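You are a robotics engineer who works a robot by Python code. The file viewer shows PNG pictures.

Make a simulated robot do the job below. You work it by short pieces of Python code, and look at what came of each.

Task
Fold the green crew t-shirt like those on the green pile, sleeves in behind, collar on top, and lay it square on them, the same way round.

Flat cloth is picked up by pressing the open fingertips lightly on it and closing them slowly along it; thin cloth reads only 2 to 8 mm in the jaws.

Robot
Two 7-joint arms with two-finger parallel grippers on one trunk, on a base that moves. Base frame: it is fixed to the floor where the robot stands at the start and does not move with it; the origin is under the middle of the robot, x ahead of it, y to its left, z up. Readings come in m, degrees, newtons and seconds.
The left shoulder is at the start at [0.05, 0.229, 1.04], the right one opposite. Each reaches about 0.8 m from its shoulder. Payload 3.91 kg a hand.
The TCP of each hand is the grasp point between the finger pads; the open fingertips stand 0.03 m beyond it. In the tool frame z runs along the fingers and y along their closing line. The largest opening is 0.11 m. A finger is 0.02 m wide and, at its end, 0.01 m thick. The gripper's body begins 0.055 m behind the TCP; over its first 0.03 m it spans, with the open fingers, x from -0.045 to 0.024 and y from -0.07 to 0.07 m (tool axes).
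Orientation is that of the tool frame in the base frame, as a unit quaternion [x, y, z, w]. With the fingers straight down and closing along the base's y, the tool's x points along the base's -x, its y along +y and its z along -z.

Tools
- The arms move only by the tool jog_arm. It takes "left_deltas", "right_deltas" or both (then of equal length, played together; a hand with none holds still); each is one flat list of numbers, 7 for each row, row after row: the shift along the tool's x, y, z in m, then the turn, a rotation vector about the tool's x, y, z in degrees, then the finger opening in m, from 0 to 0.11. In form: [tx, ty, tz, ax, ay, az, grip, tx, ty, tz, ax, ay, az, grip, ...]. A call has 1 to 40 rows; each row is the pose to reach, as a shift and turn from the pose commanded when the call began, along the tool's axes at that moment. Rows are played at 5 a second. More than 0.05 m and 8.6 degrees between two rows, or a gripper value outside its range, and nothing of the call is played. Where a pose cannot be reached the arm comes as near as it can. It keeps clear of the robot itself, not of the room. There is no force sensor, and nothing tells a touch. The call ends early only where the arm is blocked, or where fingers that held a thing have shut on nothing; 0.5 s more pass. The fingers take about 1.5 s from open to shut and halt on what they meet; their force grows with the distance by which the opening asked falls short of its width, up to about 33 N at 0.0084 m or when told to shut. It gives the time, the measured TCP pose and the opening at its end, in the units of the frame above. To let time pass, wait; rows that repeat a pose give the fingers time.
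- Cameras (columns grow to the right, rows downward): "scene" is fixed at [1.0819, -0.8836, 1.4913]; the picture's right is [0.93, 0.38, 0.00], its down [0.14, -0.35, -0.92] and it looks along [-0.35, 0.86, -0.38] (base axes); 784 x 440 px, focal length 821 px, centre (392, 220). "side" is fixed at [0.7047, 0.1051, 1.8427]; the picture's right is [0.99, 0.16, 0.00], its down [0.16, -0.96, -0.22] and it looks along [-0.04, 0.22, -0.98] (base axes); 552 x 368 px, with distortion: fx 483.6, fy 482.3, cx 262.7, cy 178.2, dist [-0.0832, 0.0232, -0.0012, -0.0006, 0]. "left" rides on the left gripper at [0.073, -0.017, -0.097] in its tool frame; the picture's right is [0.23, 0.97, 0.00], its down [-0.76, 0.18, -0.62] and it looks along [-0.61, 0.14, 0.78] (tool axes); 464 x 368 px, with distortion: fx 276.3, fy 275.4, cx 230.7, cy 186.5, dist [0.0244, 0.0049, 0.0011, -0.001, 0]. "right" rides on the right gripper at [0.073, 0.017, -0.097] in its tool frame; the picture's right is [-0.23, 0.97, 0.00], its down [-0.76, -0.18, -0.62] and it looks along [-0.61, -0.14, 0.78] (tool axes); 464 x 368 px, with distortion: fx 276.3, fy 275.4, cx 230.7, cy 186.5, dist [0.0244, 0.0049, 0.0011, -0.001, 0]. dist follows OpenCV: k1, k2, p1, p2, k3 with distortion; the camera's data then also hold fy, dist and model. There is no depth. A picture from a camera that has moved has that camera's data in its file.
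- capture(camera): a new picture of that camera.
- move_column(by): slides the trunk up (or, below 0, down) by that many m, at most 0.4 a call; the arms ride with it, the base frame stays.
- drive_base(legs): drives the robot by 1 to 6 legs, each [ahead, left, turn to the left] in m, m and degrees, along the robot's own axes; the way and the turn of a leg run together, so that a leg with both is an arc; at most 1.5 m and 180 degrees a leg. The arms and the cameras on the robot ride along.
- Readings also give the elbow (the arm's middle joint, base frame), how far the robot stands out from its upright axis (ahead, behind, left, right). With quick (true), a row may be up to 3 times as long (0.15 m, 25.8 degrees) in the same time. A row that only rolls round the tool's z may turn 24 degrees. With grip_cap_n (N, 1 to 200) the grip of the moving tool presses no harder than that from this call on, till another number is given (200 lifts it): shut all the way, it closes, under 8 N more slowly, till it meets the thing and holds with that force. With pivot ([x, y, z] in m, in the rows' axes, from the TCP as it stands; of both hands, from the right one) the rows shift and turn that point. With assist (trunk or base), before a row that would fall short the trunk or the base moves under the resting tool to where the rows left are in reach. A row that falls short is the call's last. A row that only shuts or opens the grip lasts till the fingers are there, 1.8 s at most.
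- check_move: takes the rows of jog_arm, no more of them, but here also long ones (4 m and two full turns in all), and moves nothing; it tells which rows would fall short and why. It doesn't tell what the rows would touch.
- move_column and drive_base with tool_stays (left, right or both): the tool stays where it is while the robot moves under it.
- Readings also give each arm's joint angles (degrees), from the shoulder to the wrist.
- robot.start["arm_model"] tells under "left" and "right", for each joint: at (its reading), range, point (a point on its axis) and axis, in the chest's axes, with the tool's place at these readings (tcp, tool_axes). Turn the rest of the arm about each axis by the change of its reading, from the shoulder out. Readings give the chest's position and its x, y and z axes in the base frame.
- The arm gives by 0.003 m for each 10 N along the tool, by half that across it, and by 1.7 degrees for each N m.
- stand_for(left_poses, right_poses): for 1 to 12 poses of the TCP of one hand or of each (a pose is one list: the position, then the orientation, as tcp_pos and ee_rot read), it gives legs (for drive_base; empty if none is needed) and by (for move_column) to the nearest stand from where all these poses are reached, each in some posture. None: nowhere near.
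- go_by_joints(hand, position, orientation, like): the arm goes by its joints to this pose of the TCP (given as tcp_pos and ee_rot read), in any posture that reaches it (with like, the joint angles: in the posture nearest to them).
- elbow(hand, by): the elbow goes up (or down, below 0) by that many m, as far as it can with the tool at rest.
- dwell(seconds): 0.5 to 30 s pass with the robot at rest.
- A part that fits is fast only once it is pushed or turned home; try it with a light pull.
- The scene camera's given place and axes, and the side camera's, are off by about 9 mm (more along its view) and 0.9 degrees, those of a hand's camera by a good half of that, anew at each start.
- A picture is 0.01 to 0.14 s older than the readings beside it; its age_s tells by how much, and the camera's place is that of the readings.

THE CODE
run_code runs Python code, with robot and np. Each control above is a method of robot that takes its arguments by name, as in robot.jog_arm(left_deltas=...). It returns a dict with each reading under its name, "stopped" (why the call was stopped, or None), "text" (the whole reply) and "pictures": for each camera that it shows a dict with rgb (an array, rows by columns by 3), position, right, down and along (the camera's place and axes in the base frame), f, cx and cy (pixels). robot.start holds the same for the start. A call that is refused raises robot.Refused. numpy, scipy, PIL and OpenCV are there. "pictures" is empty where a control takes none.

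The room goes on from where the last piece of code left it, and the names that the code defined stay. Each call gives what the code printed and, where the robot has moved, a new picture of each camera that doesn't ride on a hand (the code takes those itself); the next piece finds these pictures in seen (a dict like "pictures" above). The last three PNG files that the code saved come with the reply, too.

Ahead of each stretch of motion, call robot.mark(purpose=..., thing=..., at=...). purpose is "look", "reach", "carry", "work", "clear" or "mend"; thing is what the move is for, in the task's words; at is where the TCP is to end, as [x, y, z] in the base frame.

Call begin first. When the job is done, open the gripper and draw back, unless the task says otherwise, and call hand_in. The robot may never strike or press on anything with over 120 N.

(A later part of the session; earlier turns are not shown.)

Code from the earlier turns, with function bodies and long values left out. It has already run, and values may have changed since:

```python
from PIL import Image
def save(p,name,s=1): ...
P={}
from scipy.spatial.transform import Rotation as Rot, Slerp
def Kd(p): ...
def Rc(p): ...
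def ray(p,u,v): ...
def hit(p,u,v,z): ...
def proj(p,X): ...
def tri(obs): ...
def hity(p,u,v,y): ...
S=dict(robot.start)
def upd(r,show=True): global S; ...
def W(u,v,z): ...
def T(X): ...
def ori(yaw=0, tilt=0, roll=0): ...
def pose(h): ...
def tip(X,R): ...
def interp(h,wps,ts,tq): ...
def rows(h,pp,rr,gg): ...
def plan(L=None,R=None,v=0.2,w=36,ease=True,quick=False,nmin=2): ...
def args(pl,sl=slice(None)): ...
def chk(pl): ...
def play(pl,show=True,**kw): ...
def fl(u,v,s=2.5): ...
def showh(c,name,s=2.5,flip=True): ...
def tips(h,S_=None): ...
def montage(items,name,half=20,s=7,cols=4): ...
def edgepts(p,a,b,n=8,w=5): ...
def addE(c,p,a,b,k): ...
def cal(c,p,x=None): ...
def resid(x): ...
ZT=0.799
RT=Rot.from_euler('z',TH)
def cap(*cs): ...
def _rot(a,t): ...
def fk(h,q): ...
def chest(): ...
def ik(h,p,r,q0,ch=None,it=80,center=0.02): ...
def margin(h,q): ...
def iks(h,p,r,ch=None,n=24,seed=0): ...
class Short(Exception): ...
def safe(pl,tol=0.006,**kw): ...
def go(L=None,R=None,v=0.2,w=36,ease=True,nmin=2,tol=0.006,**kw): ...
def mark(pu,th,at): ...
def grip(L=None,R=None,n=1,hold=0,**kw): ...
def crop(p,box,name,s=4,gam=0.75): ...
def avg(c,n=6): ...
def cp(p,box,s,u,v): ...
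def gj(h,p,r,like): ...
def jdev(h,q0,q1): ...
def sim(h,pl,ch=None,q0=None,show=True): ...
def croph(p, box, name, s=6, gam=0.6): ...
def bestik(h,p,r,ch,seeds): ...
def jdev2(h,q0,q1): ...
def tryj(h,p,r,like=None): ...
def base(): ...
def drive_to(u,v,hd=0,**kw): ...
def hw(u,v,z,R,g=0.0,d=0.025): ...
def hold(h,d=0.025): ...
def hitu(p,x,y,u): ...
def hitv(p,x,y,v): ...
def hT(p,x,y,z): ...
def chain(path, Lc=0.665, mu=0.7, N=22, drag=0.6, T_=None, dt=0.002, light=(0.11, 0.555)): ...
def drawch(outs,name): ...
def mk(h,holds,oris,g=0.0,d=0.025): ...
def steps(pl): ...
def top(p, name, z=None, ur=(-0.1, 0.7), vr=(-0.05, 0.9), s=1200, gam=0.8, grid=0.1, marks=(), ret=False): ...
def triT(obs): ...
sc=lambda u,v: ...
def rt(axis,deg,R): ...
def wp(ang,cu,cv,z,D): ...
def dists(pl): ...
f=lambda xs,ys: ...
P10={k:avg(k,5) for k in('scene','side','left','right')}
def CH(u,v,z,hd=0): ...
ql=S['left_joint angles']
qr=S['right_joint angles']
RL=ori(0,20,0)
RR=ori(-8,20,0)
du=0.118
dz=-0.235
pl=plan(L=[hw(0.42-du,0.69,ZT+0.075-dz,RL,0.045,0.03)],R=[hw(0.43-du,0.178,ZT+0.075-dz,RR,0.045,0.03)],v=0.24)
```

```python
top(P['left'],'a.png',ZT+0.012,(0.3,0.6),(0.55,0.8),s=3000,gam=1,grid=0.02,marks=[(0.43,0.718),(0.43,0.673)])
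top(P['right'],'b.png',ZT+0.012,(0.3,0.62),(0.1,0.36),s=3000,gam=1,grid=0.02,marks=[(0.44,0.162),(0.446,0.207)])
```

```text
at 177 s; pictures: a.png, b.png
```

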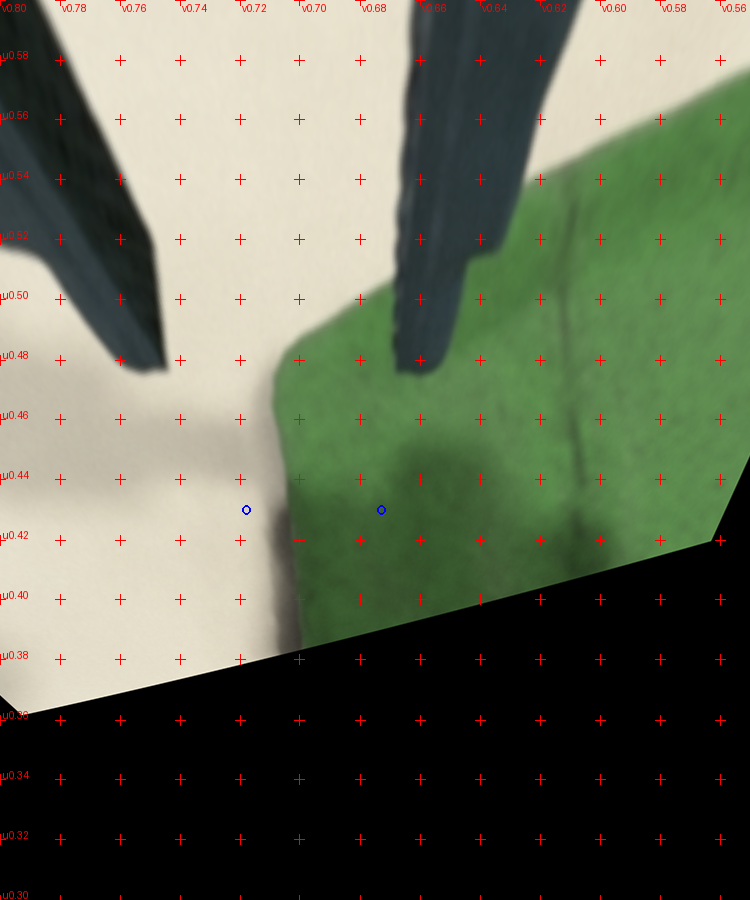

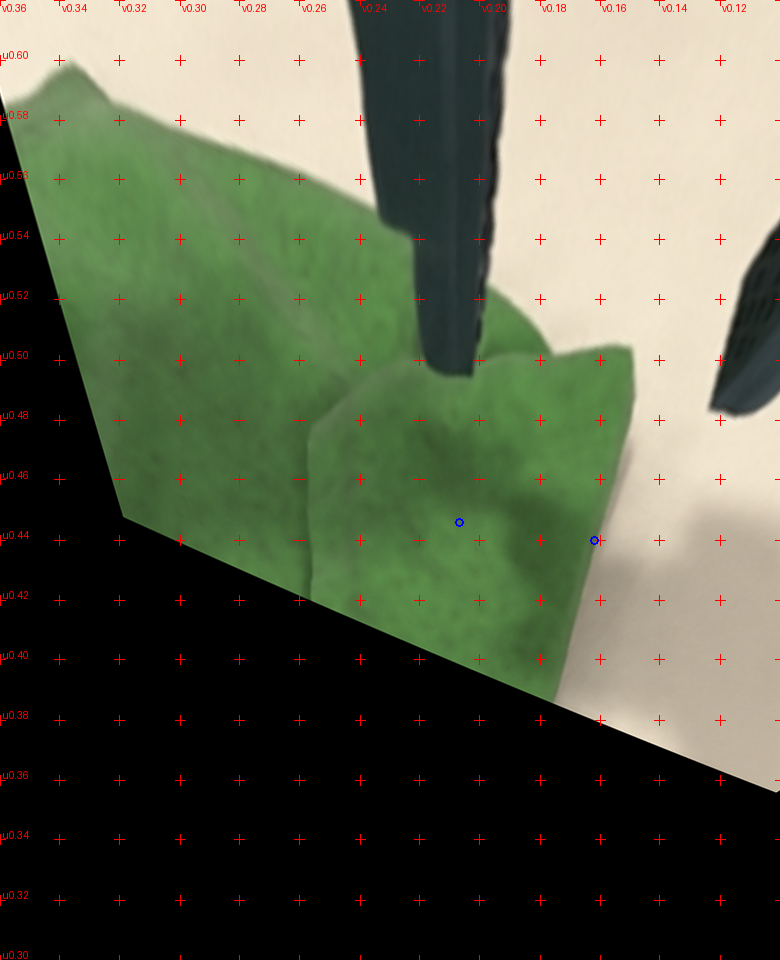

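```python
mark('reach','green t-shirt sleeves',W(0.43,0.6875,ZT+0.035))
RR=ori(-10,20,0)
go(L=[hw(0.429,0.6885,ZT+0.03,RL,0.045,0.03),hw(0.43,0.6875,ZT+0.007,RL,0.045,0.03)],R=[hw(0.44,0.178,ZT+0.03,RR,0.045,0.03),hw(0.442,0.1775,ZT+0.005,RR,0.045,0.03)],v=0.06,tol=0.012)
print(hold('left',0.03)-[0,0,ZT],hold('right',0.03)-[0,0,ZT])
cap('left','right');showh('left','l.png',2);showh('right','r.png',2)
```

```text
t 178.7 stopped None base [0.4359, 0.4362, -5.5] chest [0.4357, 0.4375, 1.0436] out [0.68, 0.3, 0.47, 0.44]
  left [1.1035, 0.6428, 0.8376] [0.051, 0.983, -0.011, 0.175] open 0.0443 q [96.1, 36.4, -107.1, 67.1, 89.2, -62.1, 32.5] el [0.785, 0.802, 1.0659]
  right [1.0641, 0.1356, 0.8352] [0.132, 0.975, -0.022, 0.176] open 0.0446 q [81.2, 30.3, -79.2, 63.0, -113.2, 77.0, -137.1] el [0.7231, 0.0388, 1.0049]
  err left [0.0001 0.0006 0.0034] 0.4 T [0.4198 0.6882 0.8376]
  err right [-0.0006  0.0003  0.003 ] 0.6 T [0.4312 0.1796 0.8352]
   ["left joints allow a turn about the tool's z of: [200.0, -140.0]", "right joints allow a turn about the tool's z of: [330.0, -30.0]"]
[0.4302 0.688  0.0104] [0.4416 0.1779 0.0081]
at 179 s; pictures: scene, side, l.png, r.png
```

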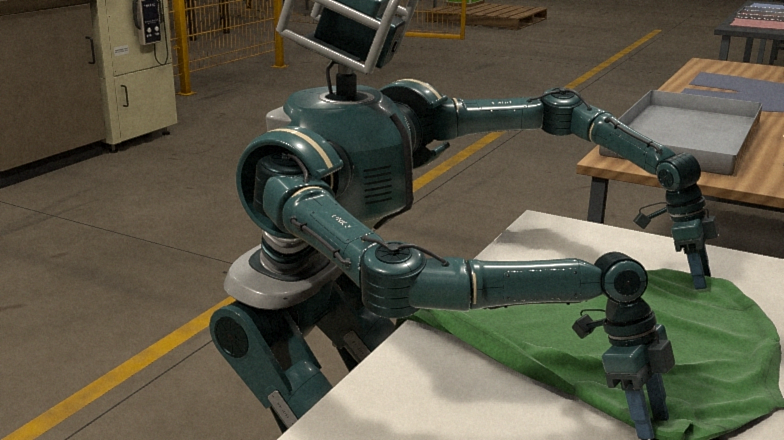

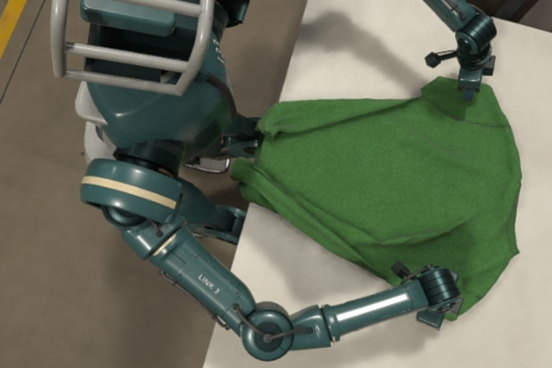

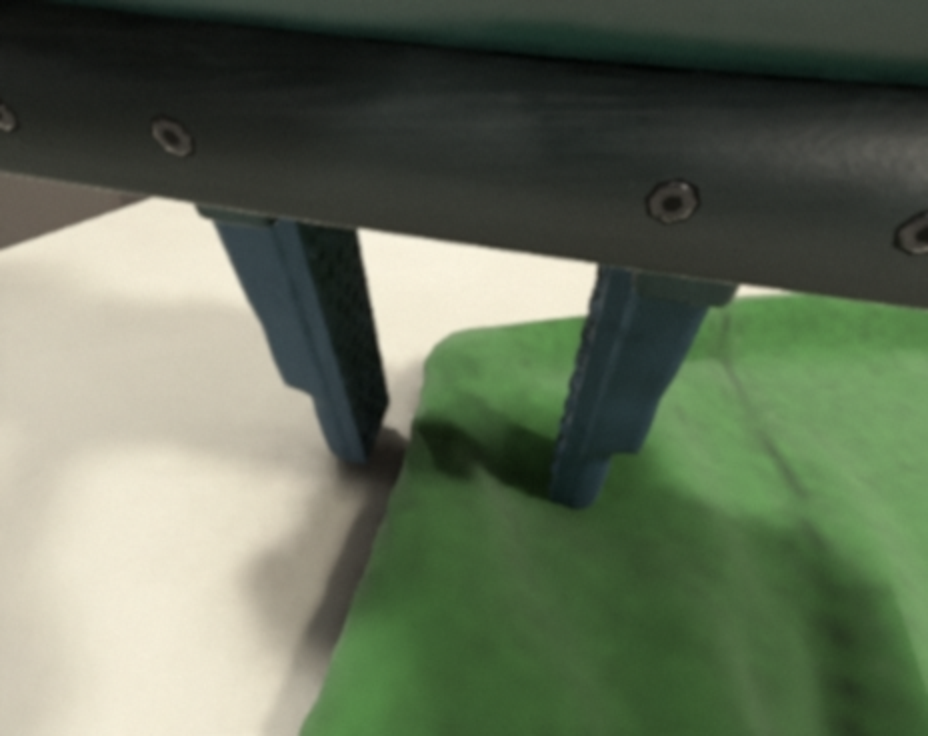

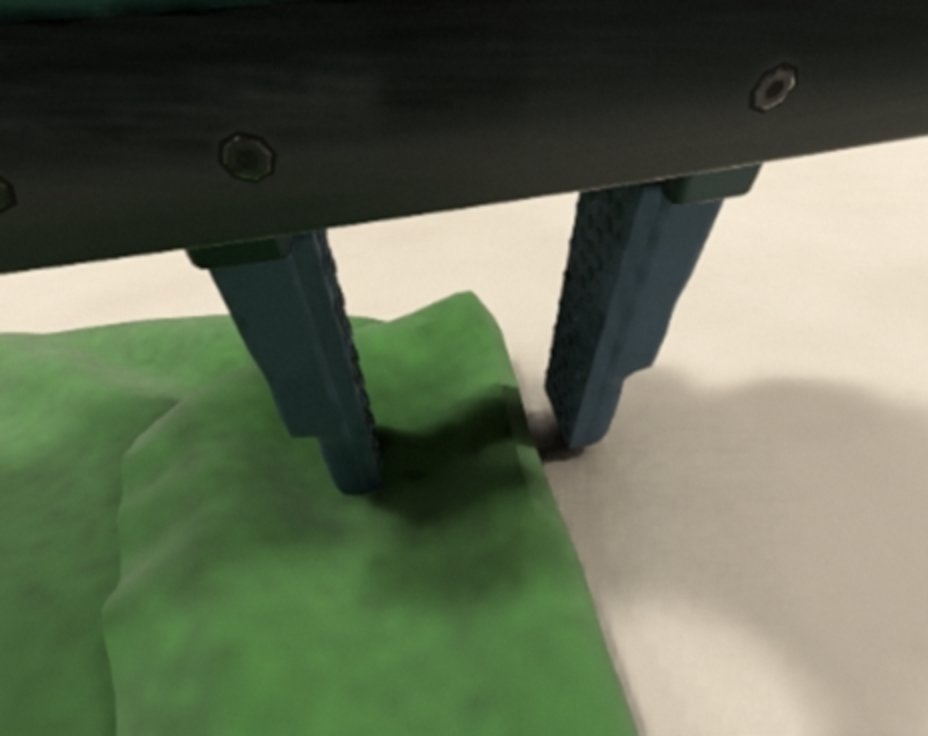

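```python
grip(L=0.0,R=0.0,n=2)
print(hold('left',0.03)-[0,0,ZT],hold('right',0.03)-[0,0,ZT])
cap('left','right','side');showh('left','l.png',2);showh('right','r.png',2)
top(P['side'],'t.png',ZT+0.005,(-0.12,0.68),(0.0,0.85))
```

```text
grip 0.0047 0.0047 None 184.6
[0.4304 0.6865 0.011 ] [0.4416 0.1775 0.008 ]
at 185 s; pictures: scene, side, l.png, r.png, t.png
```

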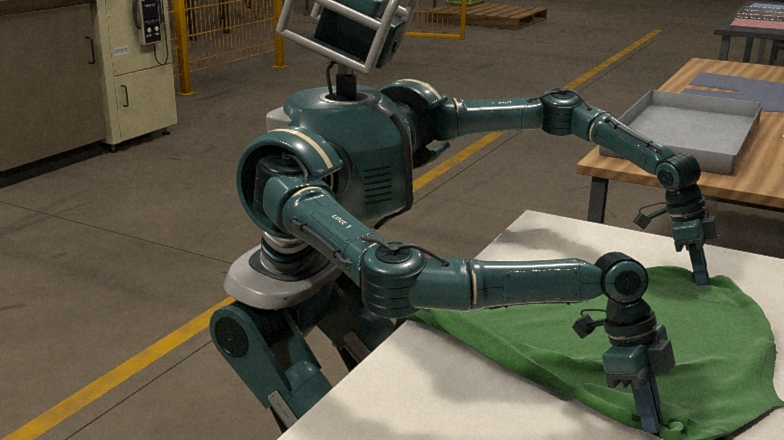

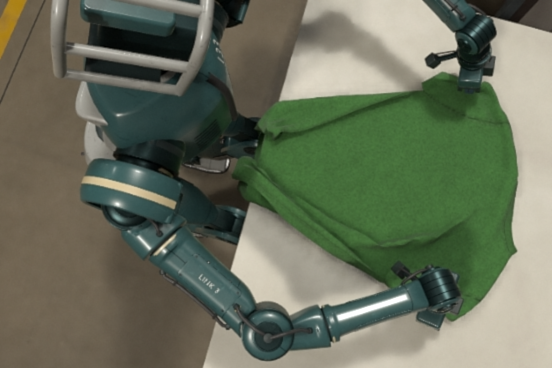

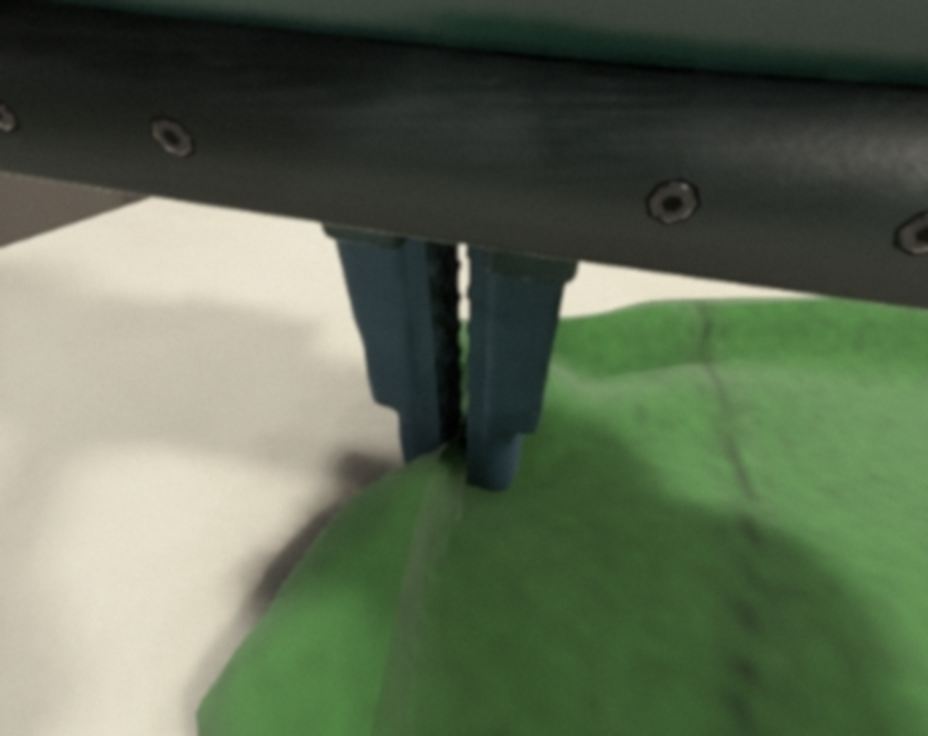

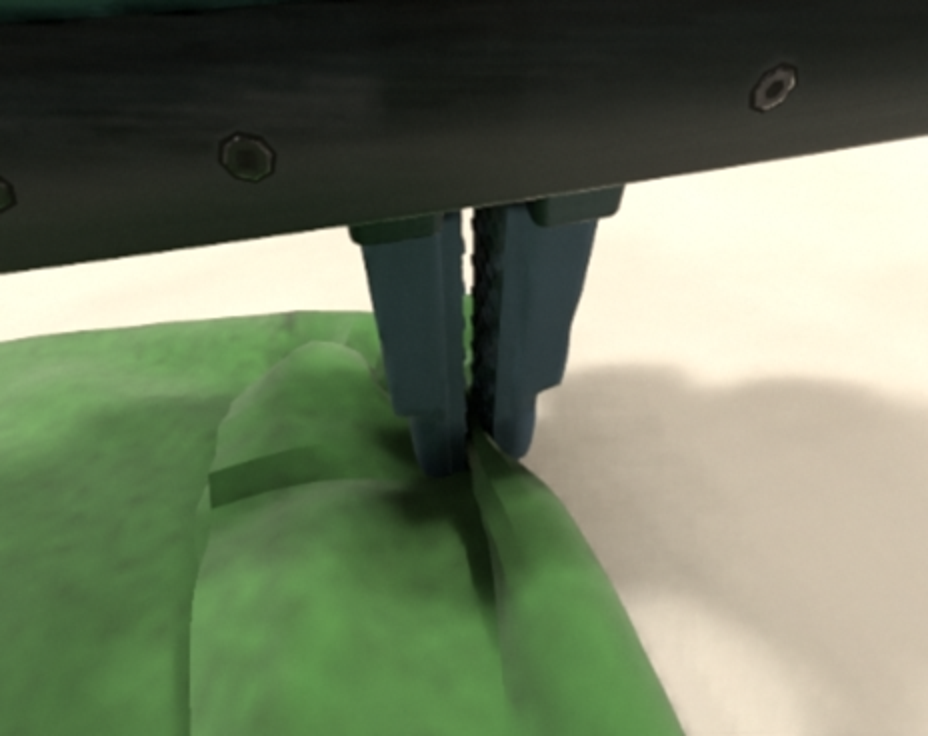

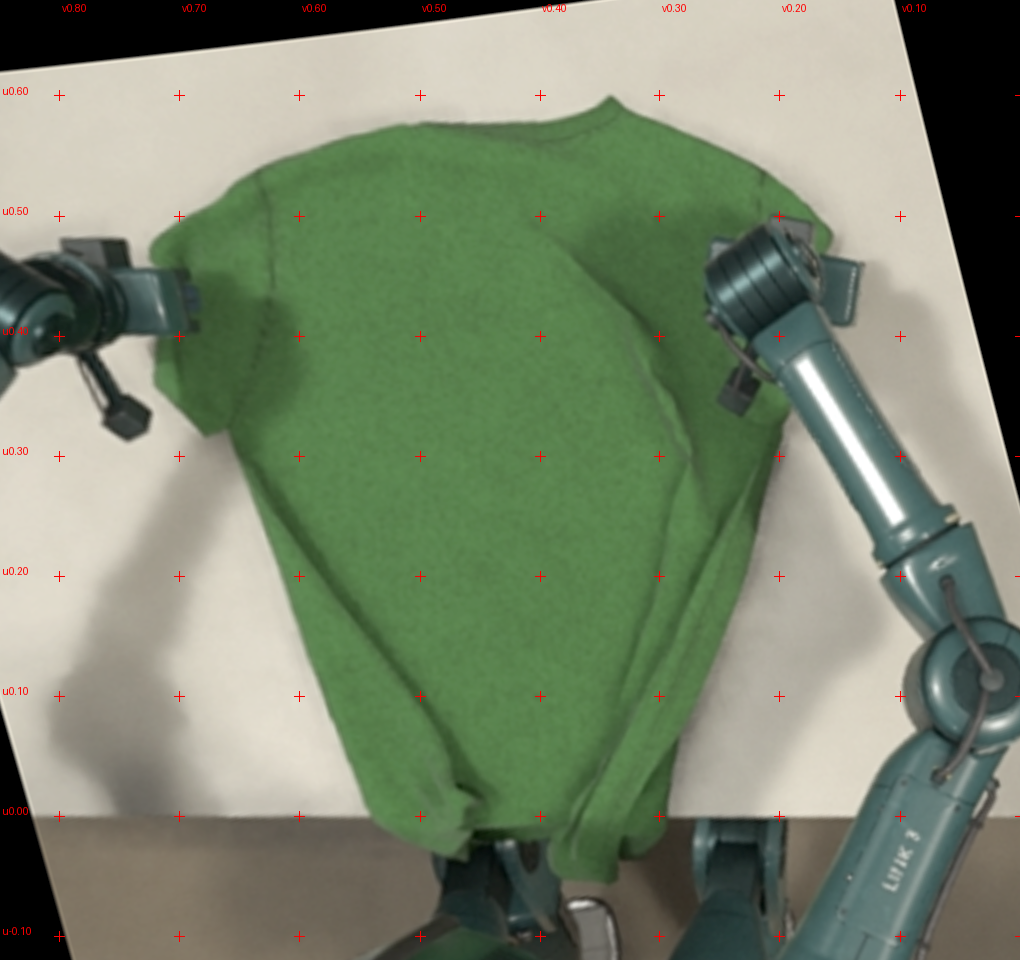

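```python
mark('work','green t-shirt: fold the left sleeve and side in',W(0.43,0.44,ZT+0.055))
def Lw(u,v,z,lean=0,yaw=0,g=0.0): return hw(u,v,ZT+z,rt([1,0,0],lean,ori(yaw,20,0)),g,0.03)
L=[Lw(0.431,0.688,0.028),Lw(0.432,0.655,0.075,-3),Lw(0.432,0.605,0.110,-5),Lw(0.432,0.552,0.120,-6),Lw(0.432,0.50,0.098,-7),Lw(0.432,0.462,0.06,-7),Lw(0.432,0.44,0.028,-6)]
R=[Lw(0.452,0.172,0.026,0,-5),Lw(0.458,0.195,0.063,3,-2),Lw(0.46,0.235,0.094,6),Lw(0.46,0.27,0.103,9),Lw(0.46,0.288,0.103,11),Lw(0.46,0.294,0.101,12),Lw(0.46,0.296,0.10,12)]
pl=plan(L,R,v=0.11); chk(pl)
```

```text
check 16 rows: every row is in reach
at 185 s; pictures: scene, side
```

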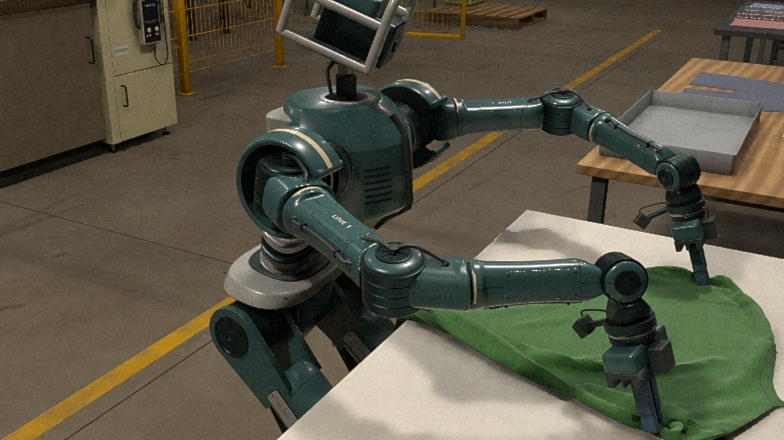

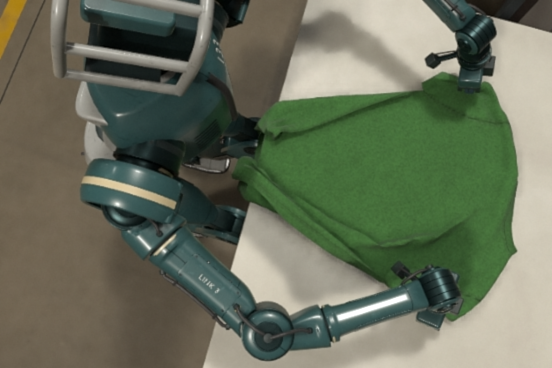

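```python
safe(pl,tol=0.012)
def look(ur=(-0.12,0.68),vr=(0.0,0.85),s=1200,hands=True):
    cap('side','scene','left','right')
    top(P['side'],'t.png',ZT+0.01,ur,vr,s=s)
    crop(P['scene'],(380,200,784,440),'sc.png',3)
    if hands:
        a=np.hstack([P['left']['rgb'][::-1,::-1],P['right']['rgb'][::-1,::-1]]); Image.fromarray(a).resize((1484,588),Image.BICUBIC).save('h.png')
look()
```

```text
t 188.3 stopped None base [0.436, 0.4362, -5.5] chest [0.437, 0.4373, 1.0435] out [0.7, 0.3, 0.32, 0.38]
  left [1.0801, 0.3995, 0.8473] [0.042, 0.983, -0.057, 0.168] open 0.0043 q [94.4, 6.6, -103.6, 54.1, 89.8, -64.8, 50.4] el [0.8192, 0.6462, 1.0631]
  right [1.0942, 0.2438, 0.9231] [0.067, 0.978, 0.092, 0.176] open 0.0043 q [88.1, 18.0, -72.8, 52.4, -103.1, 79.0, -145.1] el [0.755, 0.0971, 1.0399]
  err left [-0.0009  0.0009 -0.0077] 0.5 T [0.4208 0.4437 0.8473]
  err right [ 0.0006  0.     -0.0035] 0.3 T [0.4504 0.2902 0.9231]
   ["left joints allow a turn about the tool's z of: [220.0, -120.0]", "right joints allow a turn about the tool's z of: [320.0, -20.0]"]
at 188 s; pictures: scene, side, t.png, sc.png, h.png
```

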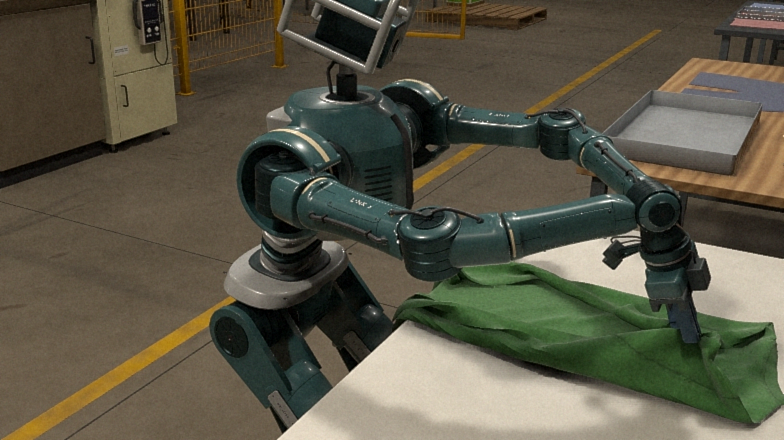

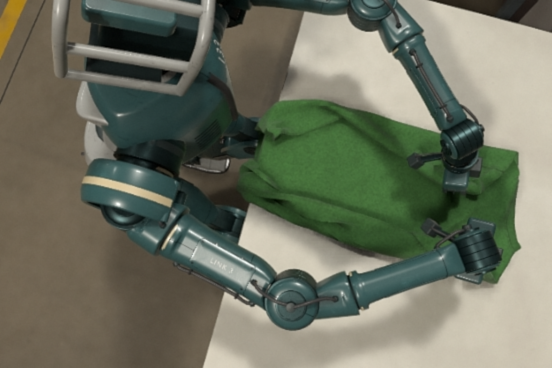

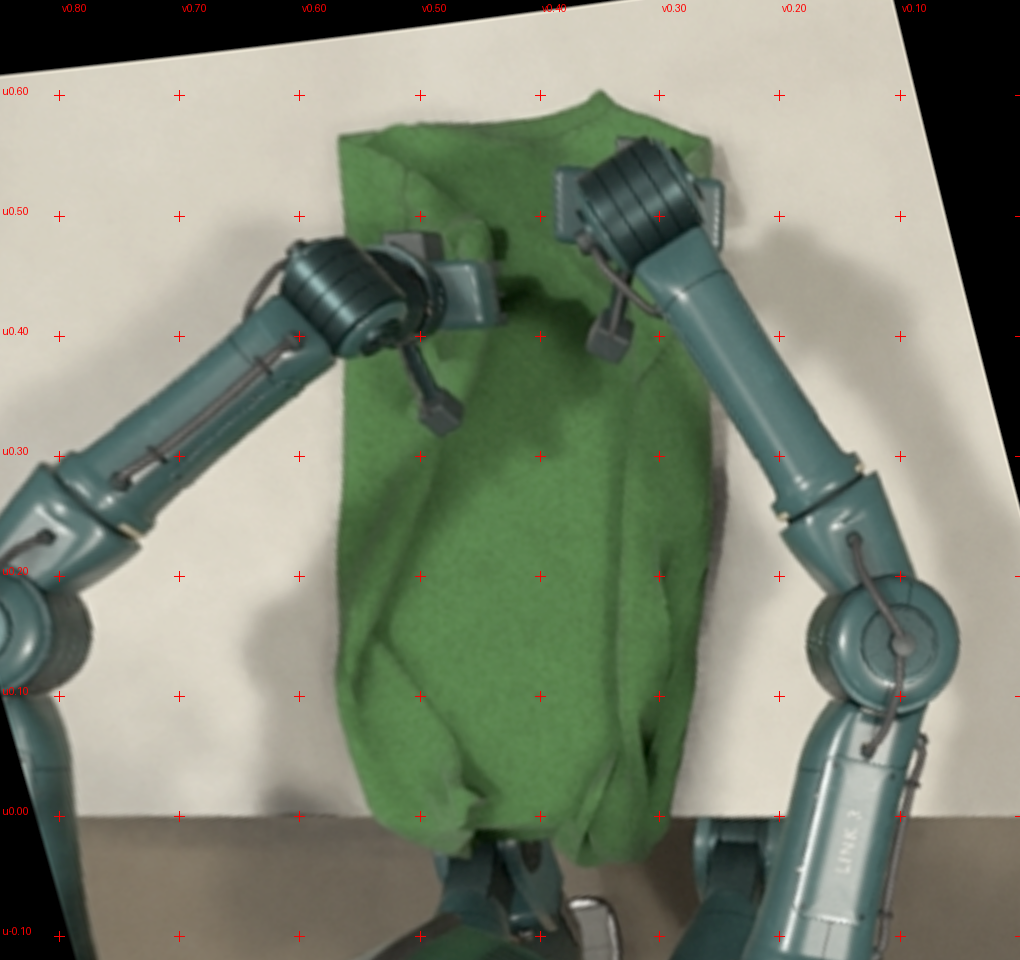

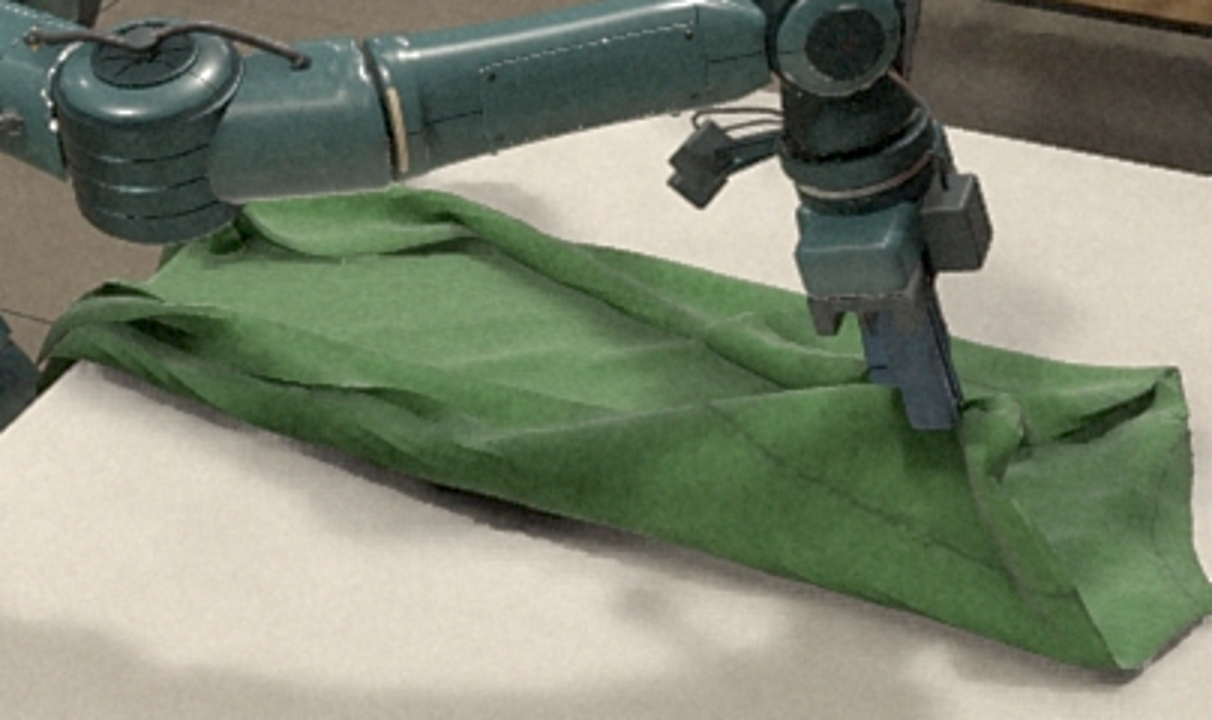

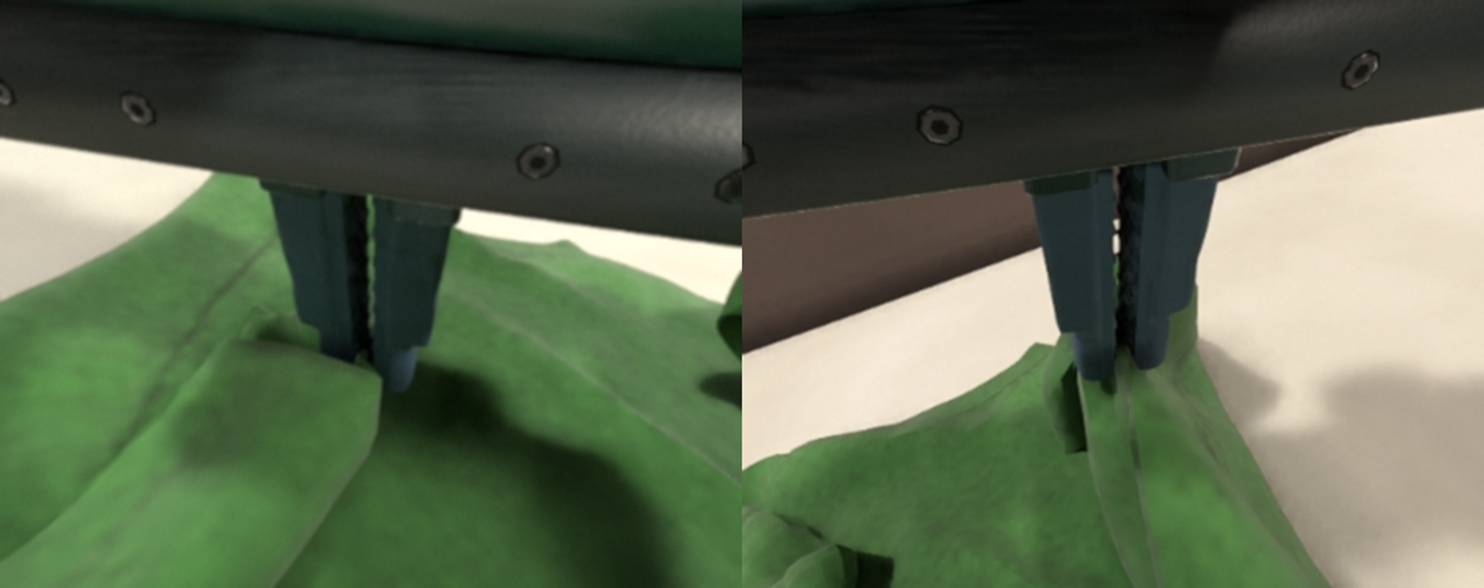

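```python
mark('work','green t-shirt: fold the right sleeve and side in',W(0.46,0.392,ZT+0.055))
grip(L=0.024)
L=[Lw(0.428,0.443,0.065,-6,0,0.026),Lw(0.40,0.50,0.11,-5,0,0.035),Lw(0.34,0.57,0.13,-3,0,0.04),Lw(0.28,0.60,0.13,0,0,0.045),Lw(0.23,0.60,0.12,0,0,0.045)]
R=[Lw(0.46,0.297,0.099,12),Lw(0.46,0.315,0.096,9),Lw(0.46,0.35,0.078,4),Lw(0.46,0.378,0.05,0),Lw(0.46,0.392,0.028,-3)]
go(L,R,v=0.14,tol=0.012)
look()
```

```text
grip 0.0245 0.0043 None 188.9
t 191.8 stopped None base [0.436, 0.4362, -5.5] chest [0.437, 0.4374, 1.0434] out [0.7, 0.3, 0.52, 0.3]
  left [0.8961, 0.5749, 0.9488] [0.049, 0.984, -0.007, 0.173] open 0.0443 q [117.4, 49.2, -105.3, 119.5, 89.4, -79.4, 69.6] el [0.726, 0.862, 1.139]
  right [1.1041, 0.3464, 0.8553] [0.045, 0.983, -0.035, 0.173] open 0.0043 q [87.0, -5.4, -83.2, 32.0, -112.3, 77.0, -141.8] el [0.7739, 0.223, 1.0301]
  err left [ 0.0005 -0.0002  0.0016] 0.2 T [0.2202 0.5999 0.9488]
  err right [ 0.0002 -0.0002  0.0001] 0.1 T [0.45   0.3933 0.8553]
   ["left joints allow a turn about the tool's z of: [240.0, -100.0]", "right joints allow a turn about the tool's z of: [320.0, -30.0]"]
at 192 s; pictures: scene, side, t.png, sc.png, h.png
```

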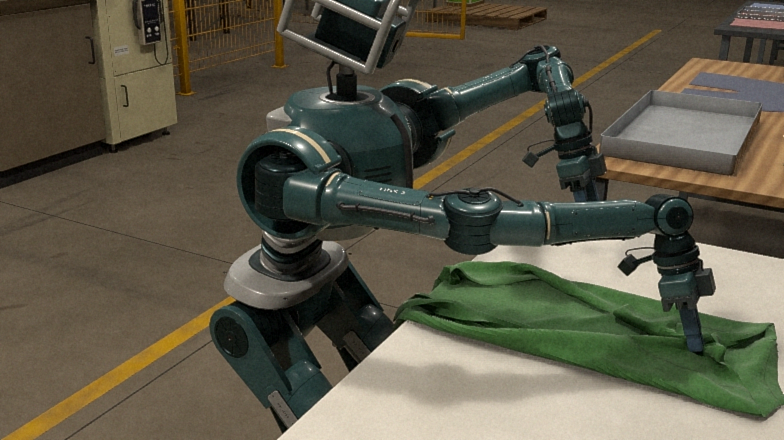

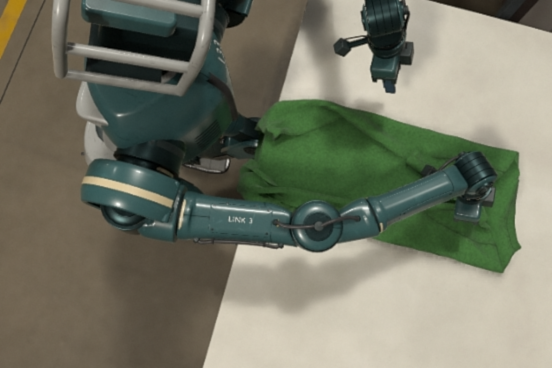

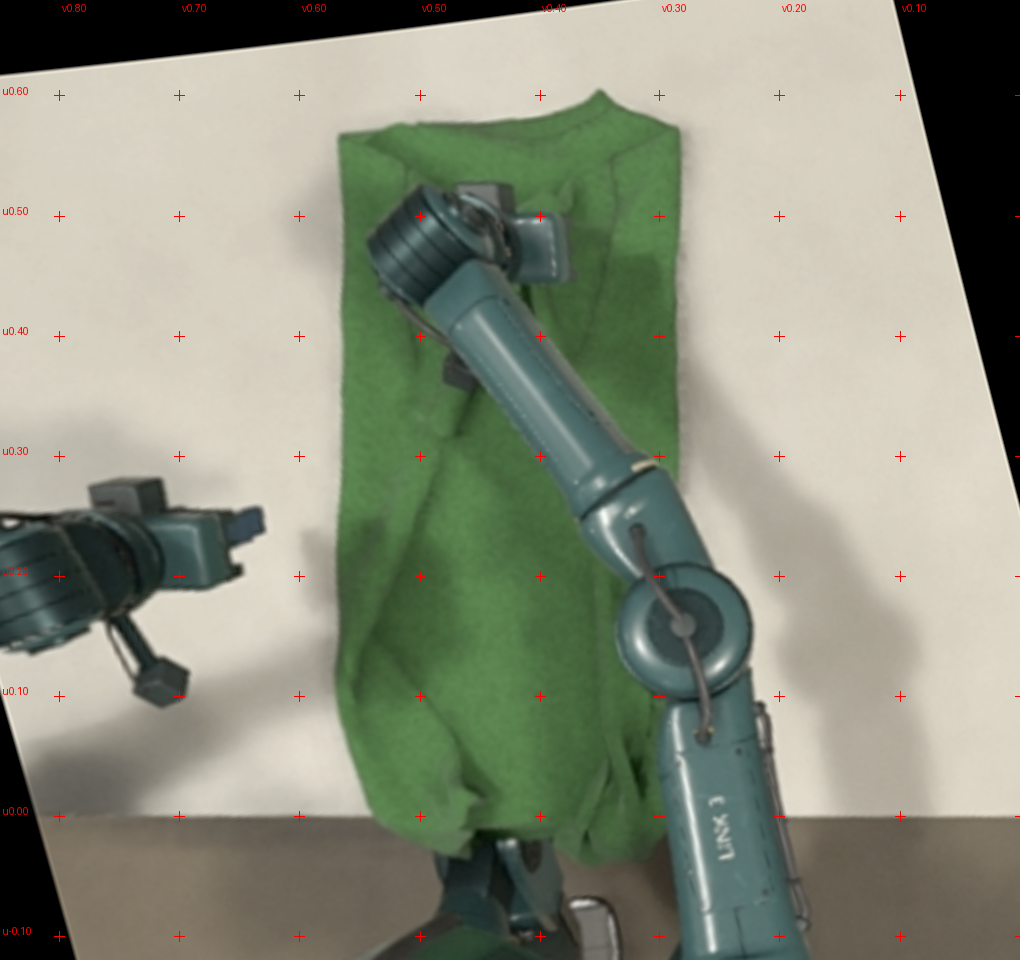

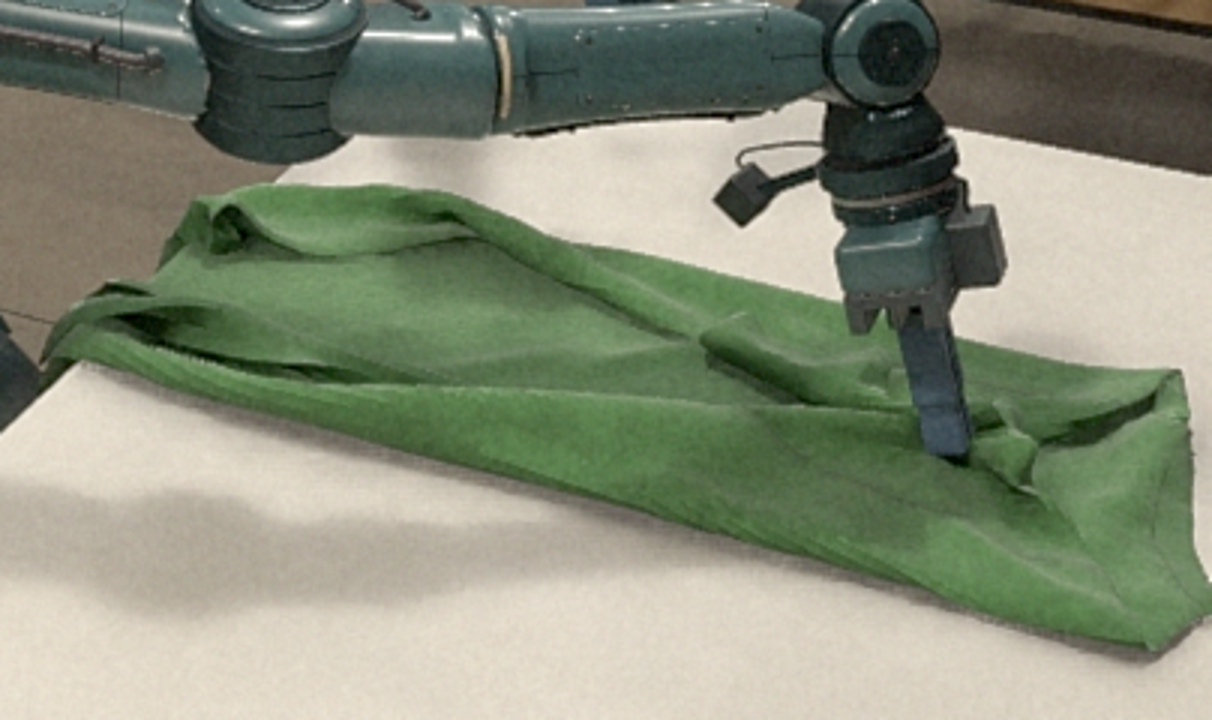

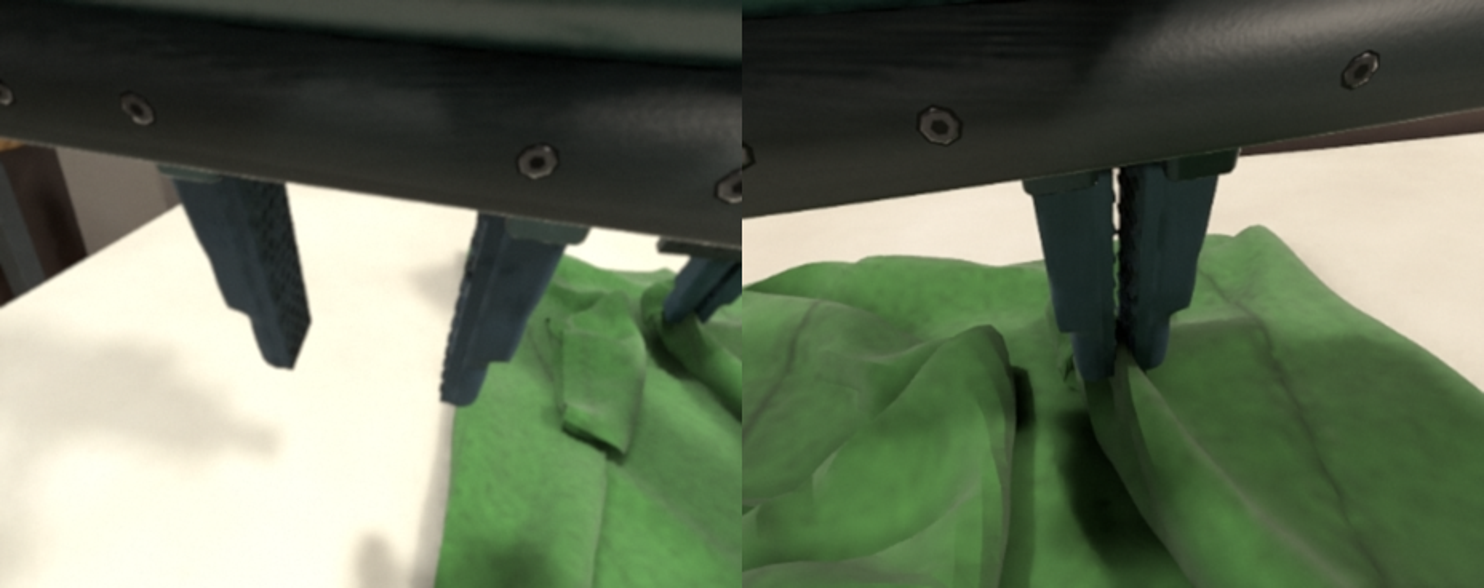

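```python
mark('work','green t-shirt: fold the right sleeve and side in',W(0.46,0.414,ZT+0.055))
go(R=[hw(0.459,0.404,ZT+0.032,rt([1,0,0],-3,ori(0,23,0)),0,0.03),hw(0.458,0.415,ZT+0.027,rt([1,0,0],-3,ori(0,25,0)),0,0.03)],v=0.06,tol=0.012)
cap('side'); a=top(P['side'],'',ZT+0.01,(0.3,0.62),(0.2,0.65),s=1000,ret=True)
m=(a[...,1].astype(int)-a[...,0]>15)
for i in(70,120,200,280): 
    x=np.where(m[i])[0]; print(0.62-i/1000,0.65-x.min()/1000,0.65-x.max()/1000)
```

```text
t 192.9 stopped None base [0.436, 0.4362, -5.5] chest [0.437, 0.4373, 1.0435] out [0.69, 0.3, 0.52, 0.3]
  left [0.8964, 0.5747, 0.9487] [0.05, 0.984, -0.007, 0.173] open 0.0443 q [117.4, 49.2, -105.3, 119.4, 89.5, -79.4, 69.5] el [0.726, 0.862, 1.139]
  right [1.1015, 0.3699, 0.8526] [0.044, 0.975, -0.035, 0.215] open 0.0043 q [86.3, -4.4, -85.3, 39.4, -115.8, 74.3, -134.2] el [0.7741, 0.2181, 1.0249]
  err right [-0.0003  0.     -0.0006] 0.2 T [0.445  0.4164 0.8526]
   ["right joints allow a turn about the tool's z of: [320.0, -40.0]"]
0.55 0.5680000000000001 0.29800000000000004
0.5 0.5630000000000001 0.30000000000000004
0.42 0.5650000000000001 0.30200000000000005
0.33999999999999997 0.5640000000000001 0.30000000000000004
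at 193 s; pictures: scene, side
```

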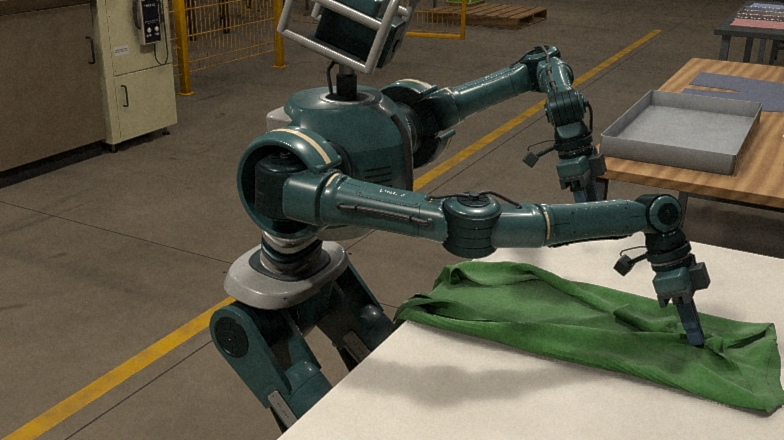

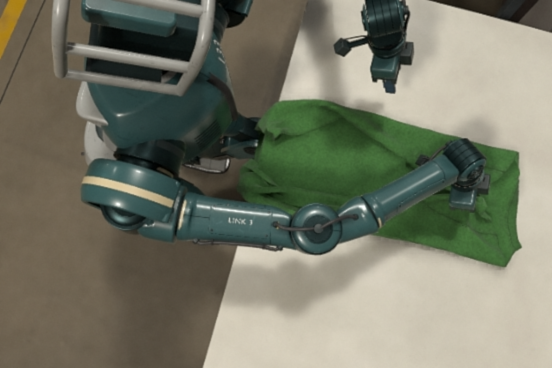

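```python
mark('clear','green t-shirt right sleeve',W(0.24,0.22,ZT+0.15))
grip(R=0.024)
go(R=[hw(0.452,0.413,ZT+0.065,rt([1,0,0],-2,ori(0,24,0)),0.026,0.03),Lw(0.40,0.35,0.11,0,0,0.035),Lw(0.31,0.26,0.13,0,0,0.04),Lw(0.24,0.22,0.12,0,0,0.045)],v=0.2,tol=0.012)
look()
```

```text
grip 0.0443 0.0241 None 193.4
t 196.1 stopped None base [0.436, 0.4362, -5.5] chest [0.437, 0.4374, 1.043] out [0.48, 0.3, 0.52, 0.52]
  left [0.8964, 0.5748, 0.9487] [0.05, 0.984, -0.007, 0.173] open 0.0443 q [117.4, 49.2, -105.2, 119.3, 89.6, -79.5, 69.5] el [0.7261, 0.8621, 1.1379]
  right [0.8677, 0.1955, 0.9478] [0.048, 0.983, -0.01, 0.174] open 0.0454 q [89.6, 51.0, -73.2, 117.9, -101.1, 96.6, -115.7] el [0.6499, -0.044, 1.048]
  err right [ 0.     -0.0005  0.0006] 0.2 T [0.2298 0.2195 0.9478]
   ["right joints allow a turn about the tool's z of: [290.0, -50.0]"]
at 196 s; pictures: scene, side, t.png, sc.png, h.png
```

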